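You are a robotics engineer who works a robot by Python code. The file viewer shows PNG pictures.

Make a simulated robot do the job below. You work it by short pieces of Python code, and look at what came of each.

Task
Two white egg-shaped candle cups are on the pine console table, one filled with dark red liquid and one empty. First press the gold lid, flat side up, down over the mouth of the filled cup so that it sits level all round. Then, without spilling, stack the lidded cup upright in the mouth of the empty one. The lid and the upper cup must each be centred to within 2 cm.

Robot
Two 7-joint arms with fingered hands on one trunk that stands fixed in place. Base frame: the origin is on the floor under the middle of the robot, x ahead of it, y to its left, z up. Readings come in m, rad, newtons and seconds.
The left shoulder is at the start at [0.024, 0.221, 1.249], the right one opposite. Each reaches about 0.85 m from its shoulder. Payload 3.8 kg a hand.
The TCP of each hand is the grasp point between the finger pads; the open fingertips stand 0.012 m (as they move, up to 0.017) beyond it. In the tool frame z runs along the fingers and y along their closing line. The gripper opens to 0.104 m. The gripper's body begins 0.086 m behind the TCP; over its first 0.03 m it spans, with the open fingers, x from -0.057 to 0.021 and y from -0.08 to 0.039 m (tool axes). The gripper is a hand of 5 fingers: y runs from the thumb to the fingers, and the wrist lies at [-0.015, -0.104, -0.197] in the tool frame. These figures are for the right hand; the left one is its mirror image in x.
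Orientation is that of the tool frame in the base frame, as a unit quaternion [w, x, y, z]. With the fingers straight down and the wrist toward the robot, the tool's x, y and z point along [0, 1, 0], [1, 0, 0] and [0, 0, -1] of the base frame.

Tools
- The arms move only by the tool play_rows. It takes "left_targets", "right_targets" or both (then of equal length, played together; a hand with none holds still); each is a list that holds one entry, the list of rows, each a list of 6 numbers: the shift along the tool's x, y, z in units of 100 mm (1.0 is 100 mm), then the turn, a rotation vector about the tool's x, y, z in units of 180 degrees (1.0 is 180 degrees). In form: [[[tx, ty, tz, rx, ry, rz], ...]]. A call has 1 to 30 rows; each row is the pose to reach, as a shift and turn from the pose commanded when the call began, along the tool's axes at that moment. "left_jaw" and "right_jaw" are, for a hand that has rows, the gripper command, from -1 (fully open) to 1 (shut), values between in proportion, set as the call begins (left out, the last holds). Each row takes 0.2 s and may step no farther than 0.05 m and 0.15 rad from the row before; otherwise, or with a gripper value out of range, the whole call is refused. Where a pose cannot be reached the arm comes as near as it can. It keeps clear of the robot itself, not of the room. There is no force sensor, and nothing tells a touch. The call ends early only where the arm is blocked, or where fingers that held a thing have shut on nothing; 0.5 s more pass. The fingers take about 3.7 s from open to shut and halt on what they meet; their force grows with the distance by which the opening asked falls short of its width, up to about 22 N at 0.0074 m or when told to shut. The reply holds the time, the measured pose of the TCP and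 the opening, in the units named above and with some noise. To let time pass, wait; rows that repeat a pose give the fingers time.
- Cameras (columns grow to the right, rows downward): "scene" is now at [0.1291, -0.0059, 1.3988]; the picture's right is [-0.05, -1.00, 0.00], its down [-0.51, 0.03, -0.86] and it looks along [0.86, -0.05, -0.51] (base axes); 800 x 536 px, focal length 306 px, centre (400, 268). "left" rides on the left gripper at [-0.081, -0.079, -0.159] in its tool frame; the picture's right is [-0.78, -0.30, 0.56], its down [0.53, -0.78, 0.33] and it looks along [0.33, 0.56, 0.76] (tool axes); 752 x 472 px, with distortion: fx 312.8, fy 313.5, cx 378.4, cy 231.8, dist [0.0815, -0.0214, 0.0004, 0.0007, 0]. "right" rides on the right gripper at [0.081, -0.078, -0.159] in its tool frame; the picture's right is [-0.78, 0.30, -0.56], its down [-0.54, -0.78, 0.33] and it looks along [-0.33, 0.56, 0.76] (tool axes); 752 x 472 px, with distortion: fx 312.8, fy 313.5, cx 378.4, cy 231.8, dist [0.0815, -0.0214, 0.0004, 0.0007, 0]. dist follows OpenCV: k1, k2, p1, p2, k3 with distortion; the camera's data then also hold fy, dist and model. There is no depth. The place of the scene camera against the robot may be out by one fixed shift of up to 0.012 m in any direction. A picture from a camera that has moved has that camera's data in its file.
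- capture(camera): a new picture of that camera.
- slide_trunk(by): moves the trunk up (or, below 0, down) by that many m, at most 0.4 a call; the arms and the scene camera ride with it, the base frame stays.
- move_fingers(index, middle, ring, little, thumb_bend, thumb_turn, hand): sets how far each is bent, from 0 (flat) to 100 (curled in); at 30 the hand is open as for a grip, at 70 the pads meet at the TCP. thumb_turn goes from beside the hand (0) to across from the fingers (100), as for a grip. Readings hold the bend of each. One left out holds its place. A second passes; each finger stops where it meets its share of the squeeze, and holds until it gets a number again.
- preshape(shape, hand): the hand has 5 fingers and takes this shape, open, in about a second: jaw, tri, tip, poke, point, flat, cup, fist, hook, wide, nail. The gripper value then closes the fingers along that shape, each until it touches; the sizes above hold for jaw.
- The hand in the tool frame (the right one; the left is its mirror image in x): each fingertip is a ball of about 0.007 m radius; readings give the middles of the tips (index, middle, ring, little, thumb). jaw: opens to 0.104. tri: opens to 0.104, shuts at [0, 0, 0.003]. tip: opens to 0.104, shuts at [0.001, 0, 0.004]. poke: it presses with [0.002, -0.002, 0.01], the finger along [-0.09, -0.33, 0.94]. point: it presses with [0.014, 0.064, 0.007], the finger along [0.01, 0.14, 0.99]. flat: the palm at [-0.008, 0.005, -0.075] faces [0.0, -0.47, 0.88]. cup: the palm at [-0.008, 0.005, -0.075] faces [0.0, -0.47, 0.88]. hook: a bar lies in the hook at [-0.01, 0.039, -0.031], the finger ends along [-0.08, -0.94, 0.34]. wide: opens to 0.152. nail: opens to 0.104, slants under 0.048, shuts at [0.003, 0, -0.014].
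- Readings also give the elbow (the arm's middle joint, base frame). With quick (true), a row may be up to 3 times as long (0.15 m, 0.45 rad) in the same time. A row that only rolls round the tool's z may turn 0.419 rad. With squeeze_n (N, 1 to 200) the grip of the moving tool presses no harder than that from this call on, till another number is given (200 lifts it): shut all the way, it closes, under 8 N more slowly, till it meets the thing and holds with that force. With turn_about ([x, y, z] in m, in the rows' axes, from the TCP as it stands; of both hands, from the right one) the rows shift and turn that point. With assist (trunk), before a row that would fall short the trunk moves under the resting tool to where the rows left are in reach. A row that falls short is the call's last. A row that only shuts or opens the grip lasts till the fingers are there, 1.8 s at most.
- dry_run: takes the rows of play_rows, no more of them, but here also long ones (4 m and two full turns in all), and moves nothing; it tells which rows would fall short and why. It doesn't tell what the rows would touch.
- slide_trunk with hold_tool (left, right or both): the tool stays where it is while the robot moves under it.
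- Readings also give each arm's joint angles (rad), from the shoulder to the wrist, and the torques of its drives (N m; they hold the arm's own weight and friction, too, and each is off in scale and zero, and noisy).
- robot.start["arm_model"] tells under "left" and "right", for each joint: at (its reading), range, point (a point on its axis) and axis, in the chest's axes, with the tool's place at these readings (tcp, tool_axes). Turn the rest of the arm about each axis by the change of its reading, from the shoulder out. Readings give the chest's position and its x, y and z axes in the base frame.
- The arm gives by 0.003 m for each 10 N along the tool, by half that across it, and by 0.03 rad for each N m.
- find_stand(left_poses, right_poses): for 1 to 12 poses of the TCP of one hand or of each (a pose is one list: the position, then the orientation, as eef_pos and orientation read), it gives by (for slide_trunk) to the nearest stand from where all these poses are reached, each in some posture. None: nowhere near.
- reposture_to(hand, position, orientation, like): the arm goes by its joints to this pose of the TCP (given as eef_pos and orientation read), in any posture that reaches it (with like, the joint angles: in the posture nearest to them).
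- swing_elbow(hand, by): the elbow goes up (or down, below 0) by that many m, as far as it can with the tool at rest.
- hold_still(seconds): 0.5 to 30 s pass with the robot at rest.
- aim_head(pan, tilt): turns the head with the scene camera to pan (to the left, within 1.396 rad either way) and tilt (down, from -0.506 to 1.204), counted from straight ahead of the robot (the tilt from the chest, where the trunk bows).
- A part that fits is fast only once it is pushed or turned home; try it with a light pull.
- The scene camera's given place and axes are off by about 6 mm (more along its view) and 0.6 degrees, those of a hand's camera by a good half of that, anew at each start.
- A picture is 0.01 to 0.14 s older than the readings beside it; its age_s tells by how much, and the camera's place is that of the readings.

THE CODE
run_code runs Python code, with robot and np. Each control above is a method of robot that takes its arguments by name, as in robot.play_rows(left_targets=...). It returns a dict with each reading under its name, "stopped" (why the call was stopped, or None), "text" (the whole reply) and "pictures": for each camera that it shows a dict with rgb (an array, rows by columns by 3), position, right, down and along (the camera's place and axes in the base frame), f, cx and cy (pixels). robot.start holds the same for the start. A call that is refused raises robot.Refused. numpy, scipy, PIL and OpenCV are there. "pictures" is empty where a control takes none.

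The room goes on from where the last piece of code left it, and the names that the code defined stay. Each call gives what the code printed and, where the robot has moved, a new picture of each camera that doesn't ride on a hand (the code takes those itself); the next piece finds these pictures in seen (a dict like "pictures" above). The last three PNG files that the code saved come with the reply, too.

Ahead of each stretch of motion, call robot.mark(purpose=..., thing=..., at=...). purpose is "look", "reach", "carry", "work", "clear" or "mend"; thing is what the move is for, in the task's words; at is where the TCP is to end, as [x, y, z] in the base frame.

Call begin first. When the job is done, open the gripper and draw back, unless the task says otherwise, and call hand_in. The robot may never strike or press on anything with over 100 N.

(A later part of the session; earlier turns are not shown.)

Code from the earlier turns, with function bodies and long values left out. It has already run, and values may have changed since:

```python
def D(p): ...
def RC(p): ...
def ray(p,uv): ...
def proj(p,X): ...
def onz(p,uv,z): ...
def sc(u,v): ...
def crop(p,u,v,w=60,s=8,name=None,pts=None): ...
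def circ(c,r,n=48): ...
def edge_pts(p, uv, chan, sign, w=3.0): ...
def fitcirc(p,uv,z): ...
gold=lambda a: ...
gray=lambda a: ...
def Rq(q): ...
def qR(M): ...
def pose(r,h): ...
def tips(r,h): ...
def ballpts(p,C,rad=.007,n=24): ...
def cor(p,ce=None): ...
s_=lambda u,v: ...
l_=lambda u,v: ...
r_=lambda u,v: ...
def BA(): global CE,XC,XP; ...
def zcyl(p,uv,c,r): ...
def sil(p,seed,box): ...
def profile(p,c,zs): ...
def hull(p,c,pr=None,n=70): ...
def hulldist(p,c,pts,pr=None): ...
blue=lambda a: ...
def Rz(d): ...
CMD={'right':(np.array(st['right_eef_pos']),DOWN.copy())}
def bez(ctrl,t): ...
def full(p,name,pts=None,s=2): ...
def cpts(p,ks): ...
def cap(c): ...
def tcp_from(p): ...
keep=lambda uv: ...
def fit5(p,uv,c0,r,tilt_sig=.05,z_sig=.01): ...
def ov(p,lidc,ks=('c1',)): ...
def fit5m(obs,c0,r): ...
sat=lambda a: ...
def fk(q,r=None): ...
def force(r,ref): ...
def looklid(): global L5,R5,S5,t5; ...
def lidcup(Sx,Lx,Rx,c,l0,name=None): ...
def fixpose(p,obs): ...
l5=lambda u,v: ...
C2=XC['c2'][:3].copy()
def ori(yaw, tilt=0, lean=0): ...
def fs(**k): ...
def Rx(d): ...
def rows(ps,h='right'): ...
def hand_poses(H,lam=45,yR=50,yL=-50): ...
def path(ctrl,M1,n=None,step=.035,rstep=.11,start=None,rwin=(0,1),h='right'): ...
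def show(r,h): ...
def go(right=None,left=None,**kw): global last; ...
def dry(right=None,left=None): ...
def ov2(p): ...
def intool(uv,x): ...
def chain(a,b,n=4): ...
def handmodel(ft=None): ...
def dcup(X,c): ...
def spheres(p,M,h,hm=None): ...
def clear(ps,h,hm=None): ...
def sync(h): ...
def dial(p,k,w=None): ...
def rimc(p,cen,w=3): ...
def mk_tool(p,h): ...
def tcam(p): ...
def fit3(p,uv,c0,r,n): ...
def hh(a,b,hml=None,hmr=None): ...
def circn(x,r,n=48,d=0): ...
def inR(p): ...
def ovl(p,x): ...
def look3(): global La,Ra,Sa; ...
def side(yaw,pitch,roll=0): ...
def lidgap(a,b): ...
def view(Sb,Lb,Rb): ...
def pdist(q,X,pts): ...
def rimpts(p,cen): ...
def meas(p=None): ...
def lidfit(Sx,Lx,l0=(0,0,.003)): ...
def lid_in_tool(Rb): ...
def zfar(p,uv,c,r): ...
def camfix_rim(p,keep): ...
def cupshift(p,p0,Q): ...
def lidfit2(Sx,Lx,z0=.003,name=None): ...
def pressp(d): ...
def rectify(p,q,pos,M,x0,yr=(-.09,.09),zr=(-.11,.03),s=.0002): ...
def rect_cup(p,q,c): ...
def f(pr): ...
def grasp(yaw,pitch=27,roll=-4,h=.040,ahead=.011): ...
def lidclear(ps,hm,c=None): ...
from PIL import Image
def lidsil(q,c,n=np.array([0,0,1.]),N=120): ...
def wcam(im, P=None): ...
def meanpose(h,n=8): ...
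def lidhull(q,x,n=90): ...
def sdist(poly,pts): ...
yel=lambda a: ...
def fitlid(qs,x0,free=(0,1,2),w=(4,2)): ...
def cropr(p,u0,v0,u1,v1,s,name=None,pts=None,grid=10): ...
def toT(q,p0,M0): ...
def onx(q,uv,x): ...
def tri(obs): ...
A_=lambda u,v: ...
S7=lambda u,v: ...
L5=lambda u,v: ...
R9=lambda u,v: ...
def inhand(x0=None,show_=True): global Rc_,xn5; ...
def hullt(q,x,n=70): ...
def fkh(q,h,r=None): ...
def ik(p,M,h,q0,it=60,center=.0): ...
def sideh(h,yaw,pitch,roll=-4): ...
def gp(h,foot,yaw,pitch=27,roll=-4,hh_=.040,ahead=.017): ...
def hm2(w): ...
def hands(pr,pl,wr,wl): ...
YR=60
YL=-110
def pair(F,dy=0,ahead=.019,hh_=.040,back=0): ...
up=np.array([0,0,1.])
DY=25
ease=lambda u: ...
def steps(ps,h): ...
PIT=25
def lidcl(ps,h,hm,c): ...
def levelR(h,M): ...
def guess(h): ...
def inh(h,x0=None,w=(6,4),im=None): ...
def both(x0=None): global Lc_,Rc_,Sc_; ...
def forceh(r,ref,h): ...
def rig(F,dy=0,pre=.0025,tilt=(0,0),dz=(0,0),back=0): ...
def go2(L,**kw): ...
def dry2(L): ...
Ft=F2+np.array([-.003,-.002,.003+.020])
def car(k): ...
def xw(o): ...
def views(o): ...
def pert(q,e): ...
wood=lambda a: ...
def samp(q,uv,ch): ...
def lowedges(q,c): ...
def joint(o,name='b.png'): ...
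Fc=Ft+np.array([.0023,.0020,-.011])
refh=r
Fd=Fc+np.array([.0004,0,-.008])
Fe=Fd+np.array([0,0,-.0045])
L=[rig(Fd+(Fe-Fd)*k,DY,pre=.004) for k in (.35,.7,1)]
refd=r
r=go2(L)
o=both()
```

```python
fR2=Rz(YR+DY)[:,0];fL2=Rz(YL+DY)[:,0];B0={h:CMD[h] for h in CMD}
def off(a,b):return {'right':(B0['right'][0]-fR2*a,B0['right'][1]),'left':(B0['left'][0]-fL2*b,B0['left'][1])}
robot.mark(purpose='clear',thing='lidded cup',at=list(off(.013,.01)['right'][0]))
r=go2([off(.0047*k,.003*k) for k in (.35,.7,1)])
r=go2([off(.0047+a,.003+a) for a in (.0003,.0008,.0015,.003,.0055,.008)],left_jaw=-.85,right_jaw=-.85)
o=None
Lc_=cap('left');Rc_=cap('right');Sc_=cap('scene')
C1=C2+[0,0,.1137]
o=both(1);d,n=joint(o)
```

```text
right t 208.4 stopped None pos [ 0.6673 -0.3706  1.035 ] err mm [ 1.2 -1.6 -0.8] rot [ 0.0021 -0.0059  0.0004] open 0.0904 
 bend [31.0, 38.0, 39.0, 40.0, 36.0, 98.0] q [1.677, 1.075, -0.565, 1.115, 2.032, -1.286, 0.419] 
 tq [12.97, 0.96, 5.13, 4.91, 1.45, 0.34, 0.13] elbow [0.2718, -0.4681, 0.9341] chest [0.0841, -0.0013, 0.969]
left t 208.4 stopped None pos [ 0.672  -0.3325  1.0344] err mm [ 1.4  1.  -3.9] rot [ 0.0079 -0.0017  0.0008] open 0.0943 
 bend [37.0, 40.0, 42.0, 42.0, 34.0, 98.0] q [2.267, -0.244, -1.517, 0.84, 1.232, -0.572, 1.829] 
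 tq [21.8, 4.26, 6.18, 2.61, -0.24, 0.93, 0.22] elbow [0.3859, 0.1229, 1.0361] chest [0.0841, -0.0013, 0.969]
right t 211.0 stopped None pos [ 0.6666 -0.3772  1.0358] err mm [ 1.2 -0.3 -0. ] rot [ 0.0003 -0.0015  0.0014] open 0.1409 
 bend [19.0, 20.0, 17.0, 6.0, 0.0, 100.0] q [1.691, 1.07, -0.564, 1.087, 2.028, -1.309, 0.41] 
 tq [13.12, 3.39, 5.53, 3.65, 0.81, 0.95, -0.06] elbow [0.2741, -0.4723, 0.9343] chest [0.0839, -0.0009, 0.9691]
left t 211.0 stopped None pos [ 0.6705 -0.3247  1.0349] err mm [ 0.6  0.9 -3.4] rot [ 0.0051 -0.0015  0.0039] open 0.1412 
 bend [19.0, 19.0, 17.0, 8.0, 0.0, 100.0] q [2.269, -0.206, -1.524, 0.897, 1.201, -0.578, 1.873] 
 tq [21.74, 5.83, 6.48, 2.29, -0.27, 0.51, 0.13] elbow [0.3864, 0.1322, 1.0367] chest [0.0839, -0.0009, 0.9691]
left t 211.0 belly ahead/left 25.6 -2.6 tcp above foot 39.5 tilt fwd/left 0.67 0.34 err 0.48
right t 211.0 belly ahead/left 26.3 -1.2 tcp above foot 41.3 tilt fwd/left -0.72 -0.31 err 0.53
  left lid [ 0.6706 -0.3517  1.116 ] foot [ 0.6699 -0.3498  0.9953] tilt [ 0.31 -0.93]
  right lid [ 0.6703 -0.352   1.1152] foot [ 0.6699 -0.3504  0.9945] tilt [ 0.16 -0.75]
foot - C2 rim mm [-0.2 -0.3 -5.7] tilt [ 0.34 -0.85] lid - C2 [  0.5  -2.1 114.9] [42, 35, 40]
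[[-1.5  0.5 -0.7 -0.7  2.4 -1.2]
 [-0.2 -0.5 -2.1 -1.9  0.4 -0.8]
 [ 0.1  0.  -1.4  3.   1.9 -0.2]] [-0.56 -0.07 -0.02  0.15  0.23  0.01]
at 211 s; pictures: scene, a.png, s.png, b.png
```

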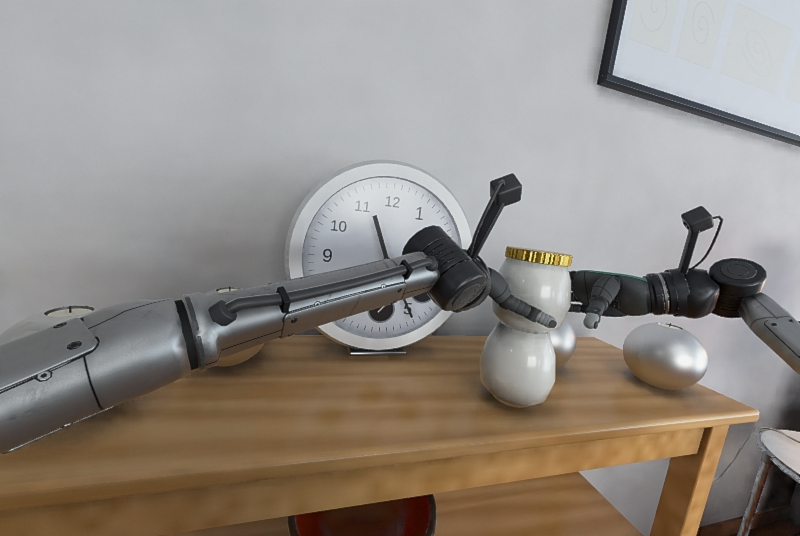

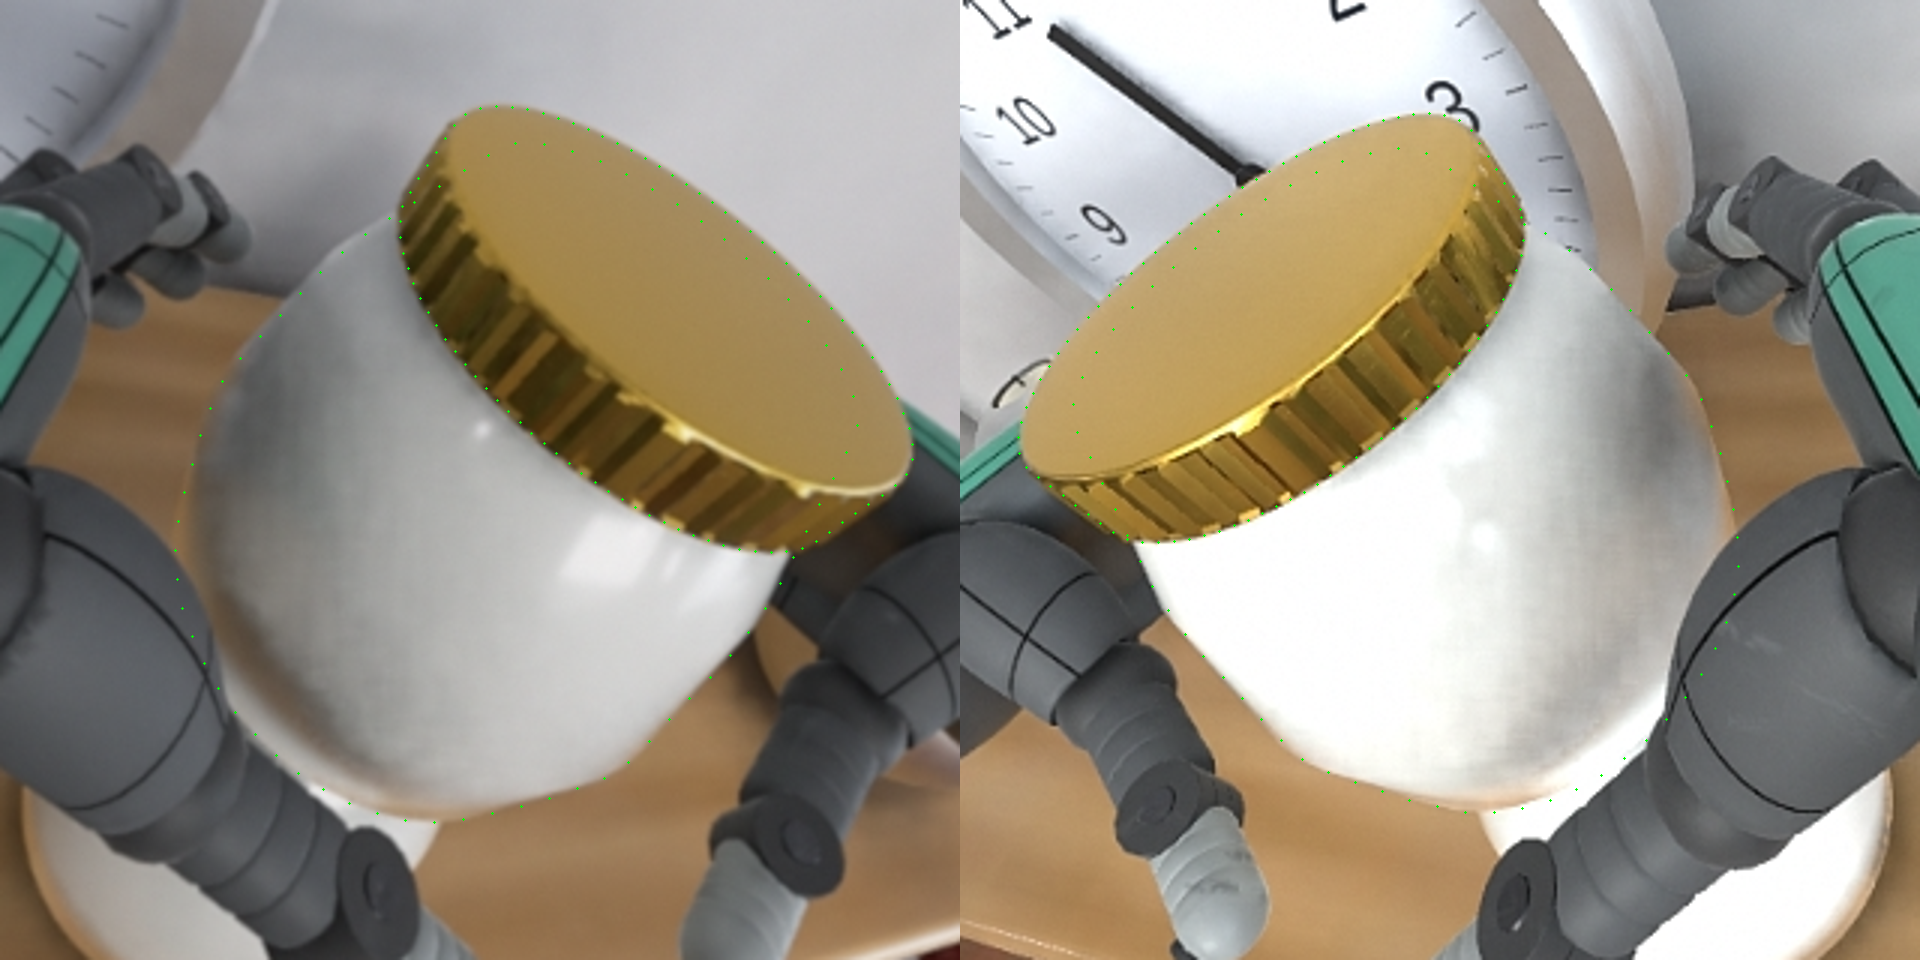

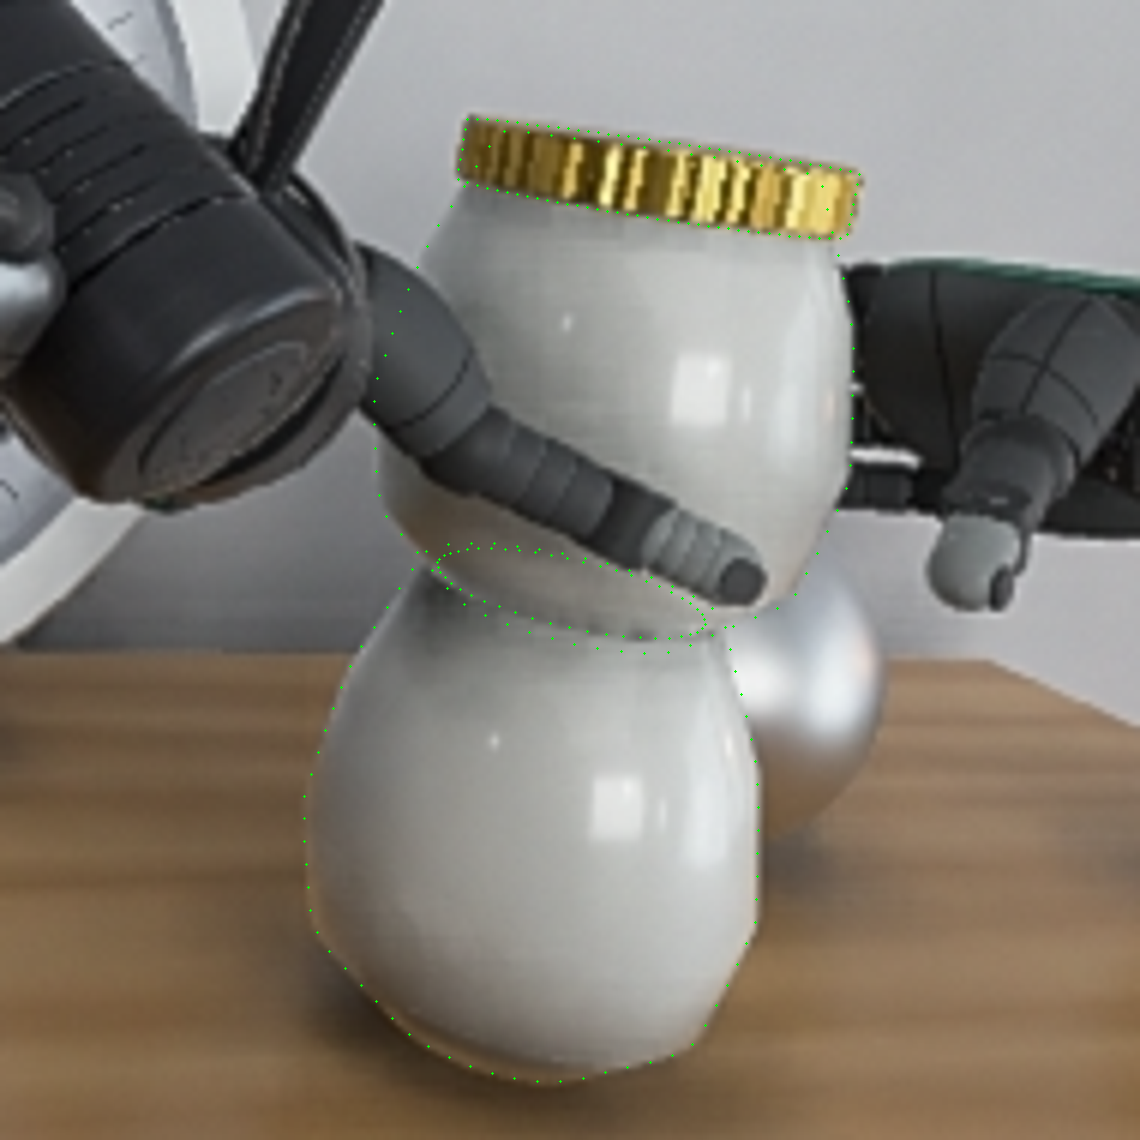

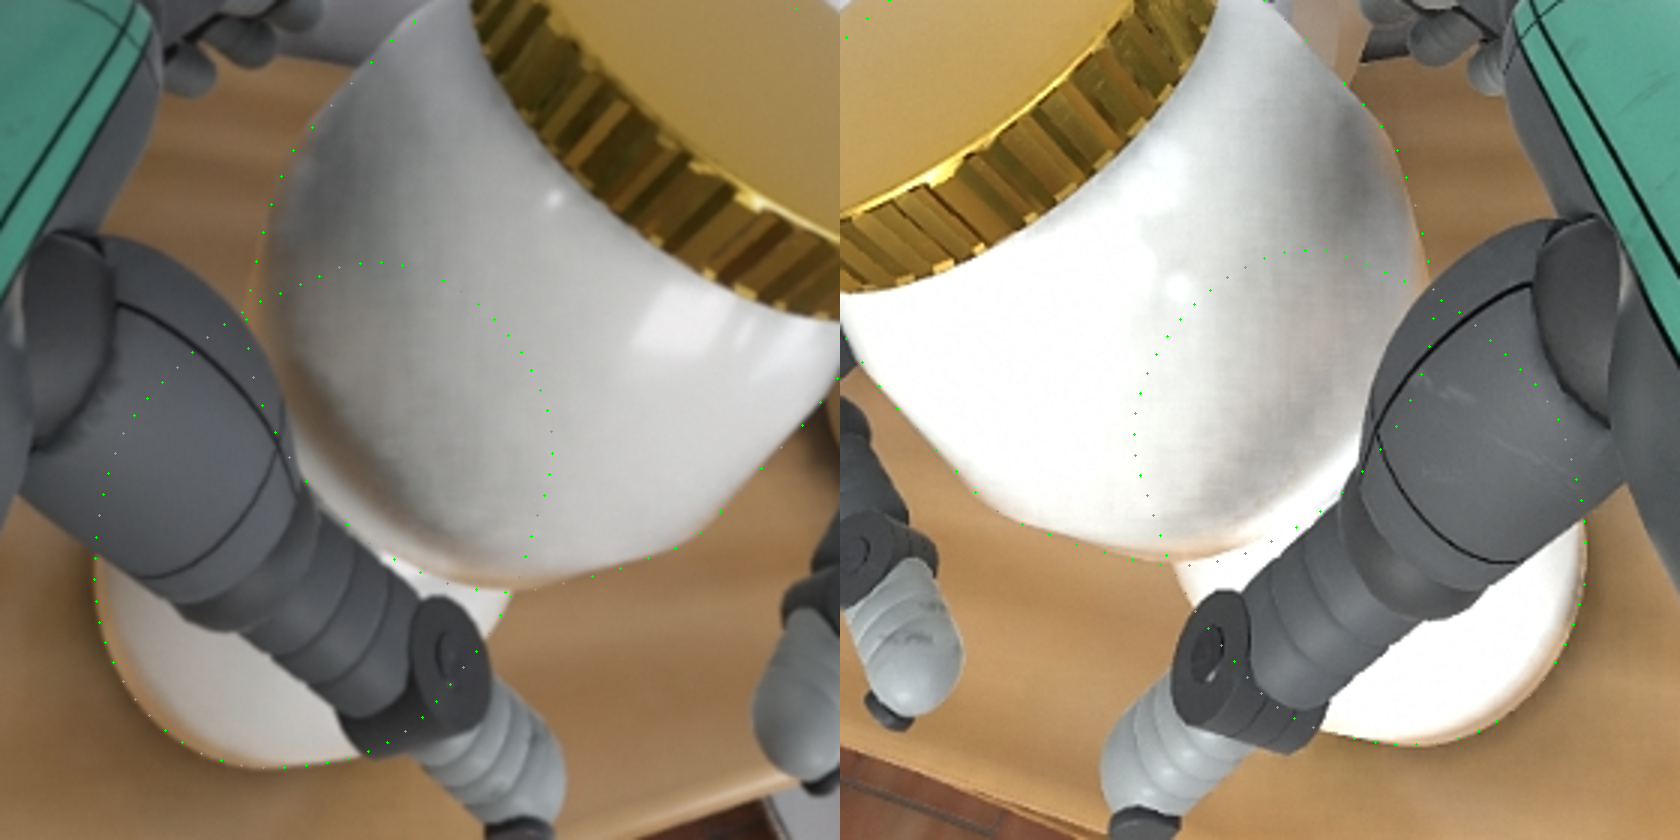

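```python
pr0=CMD['right'][0];pl0=CMD['left'][0]
pr1=np.array([.57,-.50,1.06]);pl1=np.array([.57,-.18,1.06])
Rp=path([pr0-fR2*.07+up*.005,pr0-fR2*.11+up*.015+[-.02,0,0],pr1],sideh('right',65,PIT),n=10,h='right',rwin=(.25,1))
Lp=path([pl0-fL2*.07+up*.005,pl0-fL2*.11+up*.015+[-.02,0,0],pl1],sideh('left',-72,PIT),n=10,h='left',rwin=(.25,1))
cr,cl=clear(Rp,'right',hm2(.8)),clear(Lp,'left',hm2(.8));print(cr,cl,steps(Rp,'right'),steps(Lp,'left'))
if dry(right=Rp,left=Lp) and min([*cr.values(),*cl.values()])>.012:
    robot.mark(purpose='clear',thing='lidded cup',at=list(pr1))
    r=go(right=Rp,left=Lp,left_jaw=-1,right_jaw=-1)
    o=both(1);d,n=joint(o)
    Image.fromarray(np.vstack([Lc_['rgb'],Rc_['rgb']])).resize((1128,1416),Image.BICUBIC).save('b.png')
```

```text
{'c1': 0.0236, 'c2': 0.058, 'ball': 0.0343, 'clock': 0.0864, 'table': 0.1286} {'c1': 0.0237, 'c2': 0.0588, 'ball': 0.1581, 'clock': 0.0621, 'table': 0.1312} (np.float64(0.02186716571927334), 0.0592268166696554) (np.float64(0.023892937632201395), 0.03849743083527586)
every row is in reach
left fingertips at the last pose, as now bent (base frame): [[0.642, -0.153, 1.071], [0.642, -0.146, 1.056], [0.64, -0.135, 1.042], [0.628, -0.114, 1.035], [0.493, -0.193, 1.057]]
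right fingertips at the last pose, as now bent (base frame): [[0.637, -0.536, 1.074], [0.636, -0.542, 1.059], [0.633, -0.552, 1.045], [0.62, -0.574, 1.039], [0.494, -0.476, 1.059]]
right t 213.9 stopped None pos [ 0.5687 -0.5004  1.0605] err mm [-1.3 -0.4  0.5] rot [ 0.0011  0.0005 -0.0007] open 0.1519 
 bend [14.0, 16.0, 13.0, 2.0, 0.0, 100.0] q [1.363, 1.684, -0.527, 1.361, 2.398, -1.04, 0.45] 
 tq [6.01, 7.95, 7.26, 0.43, 0.62, 0.94, -0.08] elbow [0.1195, -0.5139, 0.9862] chest [0.0845, 0.0002, 0.9686]
left t 213.9 stopped None pos [ 0.5709 -0.1792  1.0565] err mm [ 0.9  0.8 -3.5] rot [ 0.0052 -0.0012  0.0024] open 0.1518 
 bend [14.0, 16.0, 12.0, 2.0, 0.0, 100.0] q [2.426, 0.342, -1.51, 1.84, 0.888, -1.023, 2.508] 
 tq [16.59, 3.46, 8.01, 0.08, -1.05, 0.24, 0.11] elbow [0.3749, 0.2879, 1.0767] chest [0.0845, 0.0002, 0.9686]
left t 213.9 belly ahead/left 195.8 41.4 tcp above foot 60.6 tilt fwd/left 0.59 0.28 err 0.23
right t 213.9 belly ahead/left 178.6 -27.4 tcp above foot 65.1 tilt fwd/left -0.49 -0.69 err 0.31
  left lid [ 0.6717 -0.3533  1.1158] foot [ 0.6709 -0.3517  0.9951] tilt [ 0.38 -0.77]
  right lid [ 0.6697 -0.3512  1.1162] foot [ 0.6687 -0.3495  0.9955] tilt [ 0.45 -0.8 ]
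foot - C2 rim mm [-0.7 -0.3 -4.5] tilt [ 0.39 -0.75] lid - C2 [  0.2  -1.9 116.2] [48, 85, 86]
[[-3.4  1.7  0.2 -1.3  2.  -0.5]
 [ 0.  -0.7 -1.   0.6 -0.7 -1. ]
 [ 0.3 -0.2 -0.6 -1.1 -0.1 -0.4]] [-0.44 -0.24 -0.06  0.22  0.17 -0.  ]
at 214 s; pictures: scene, a.png, s.png, b.png
```

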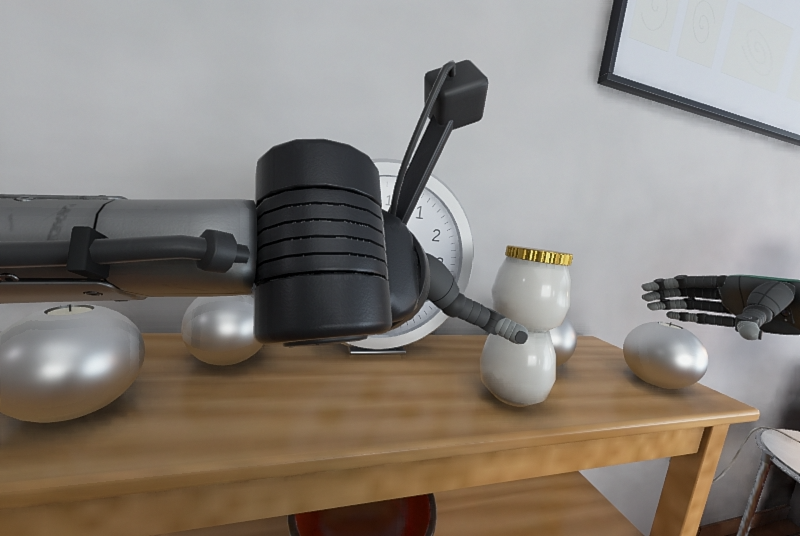

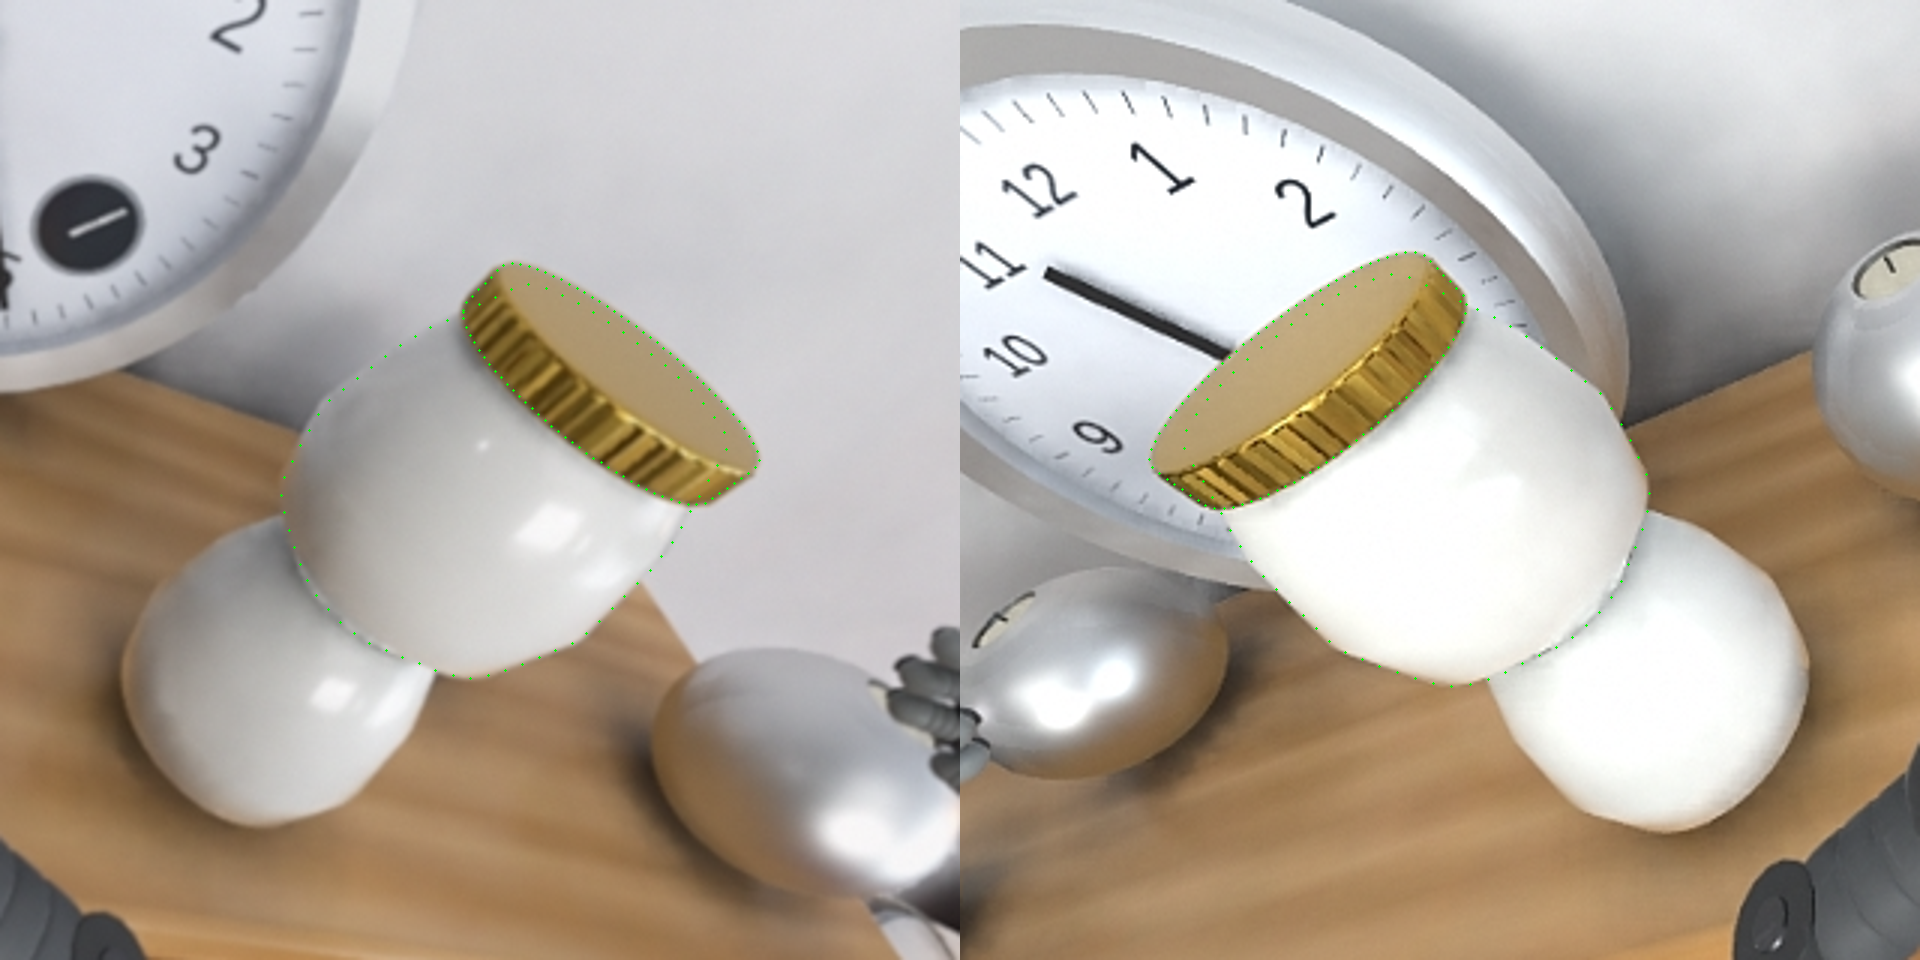

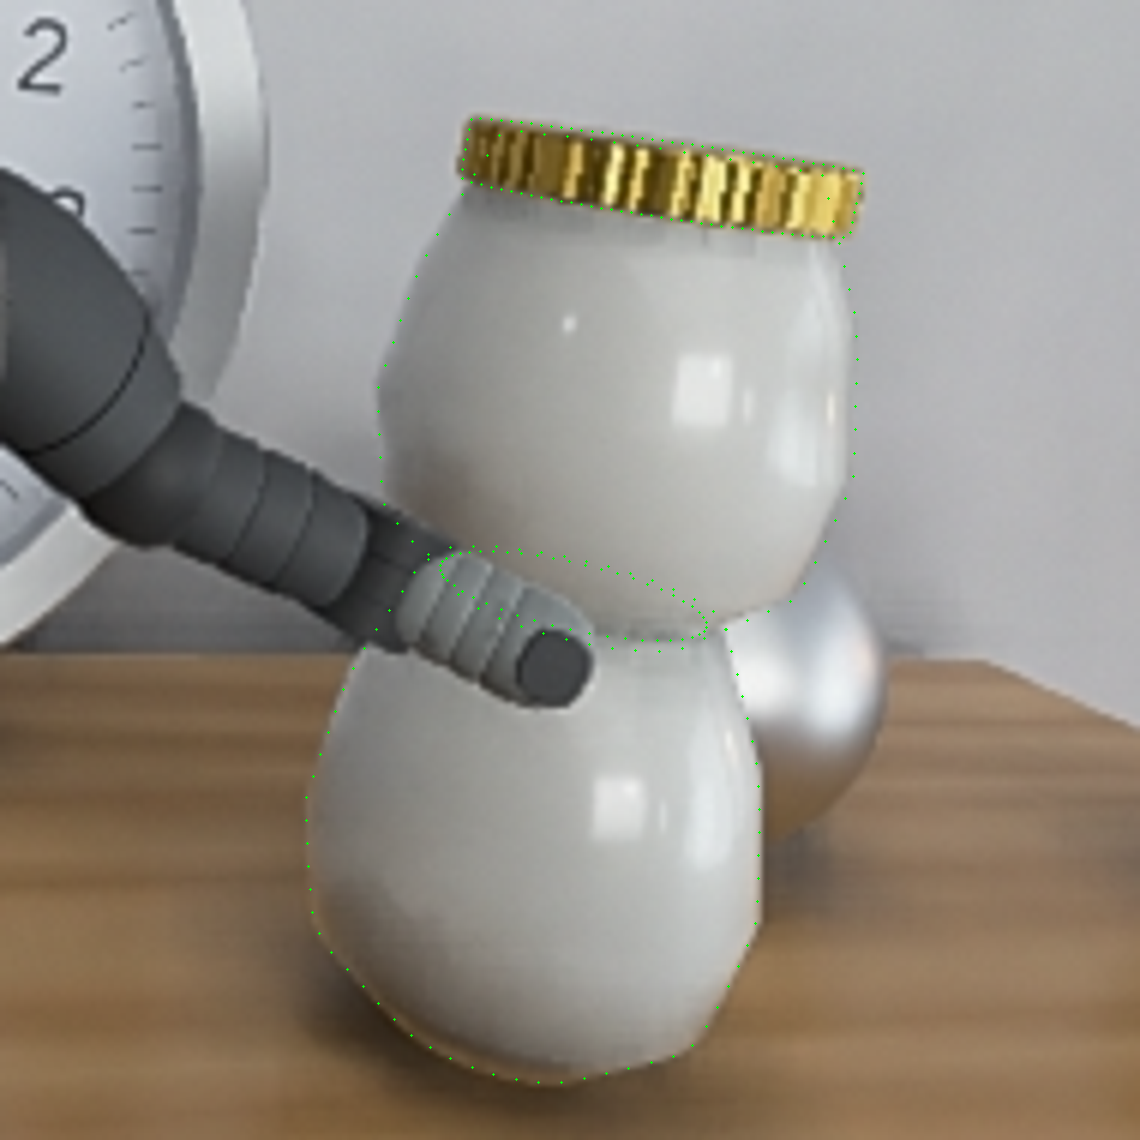

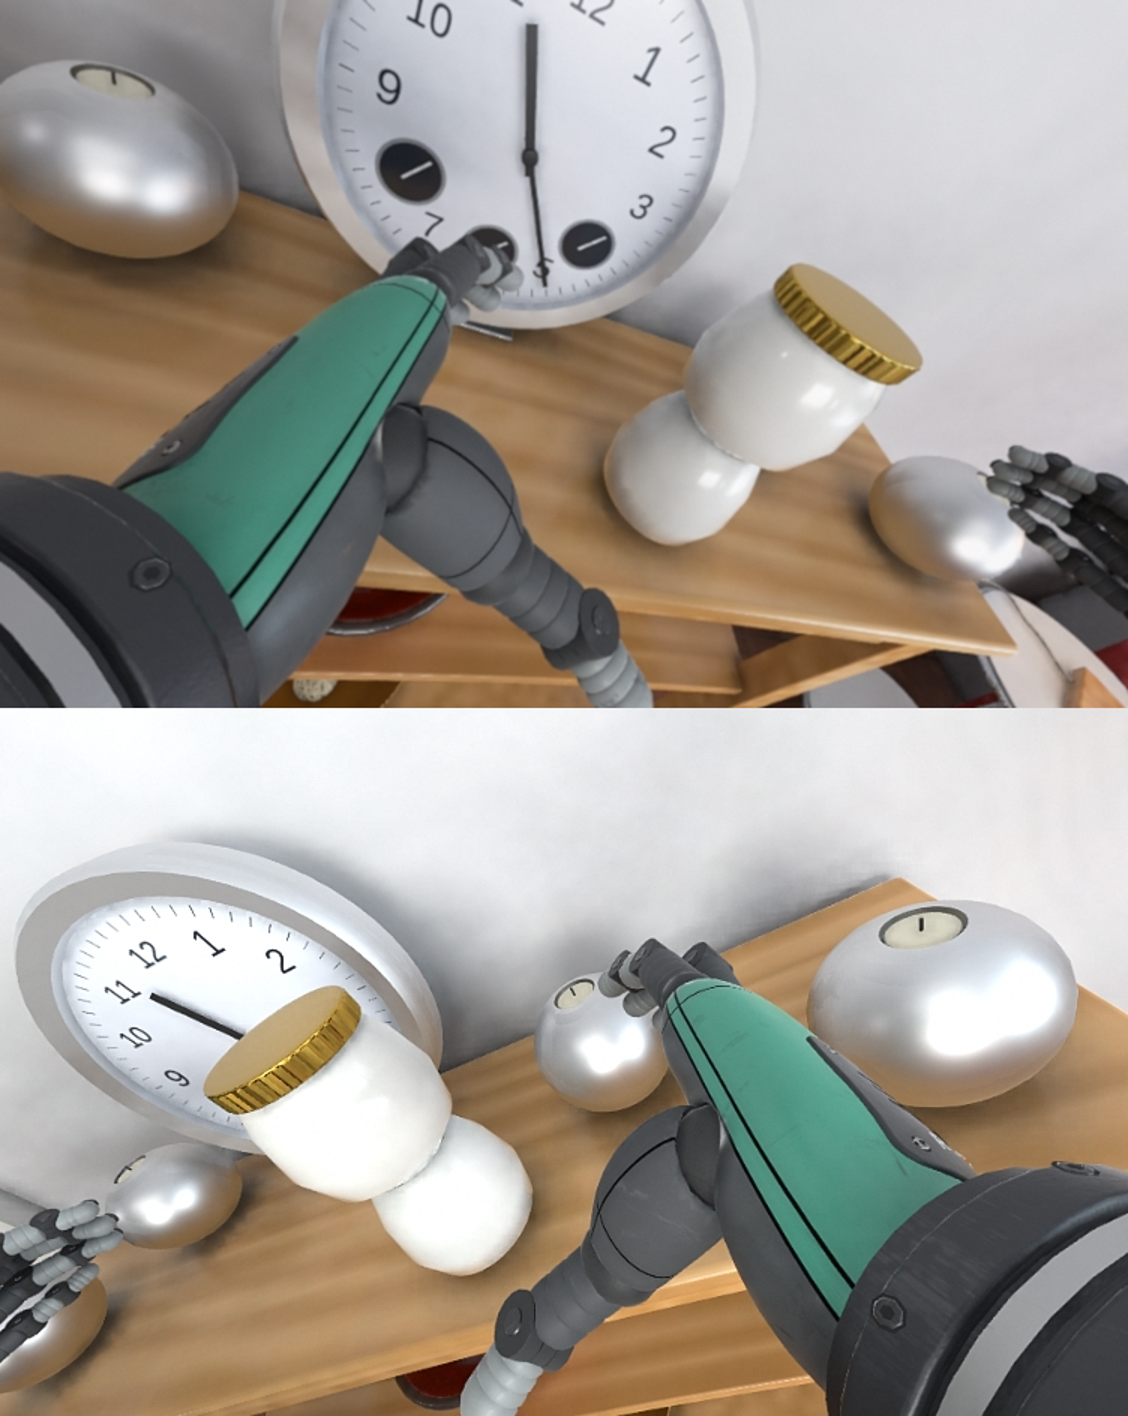

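Request:
hand_in()

```text
Handed in.
```

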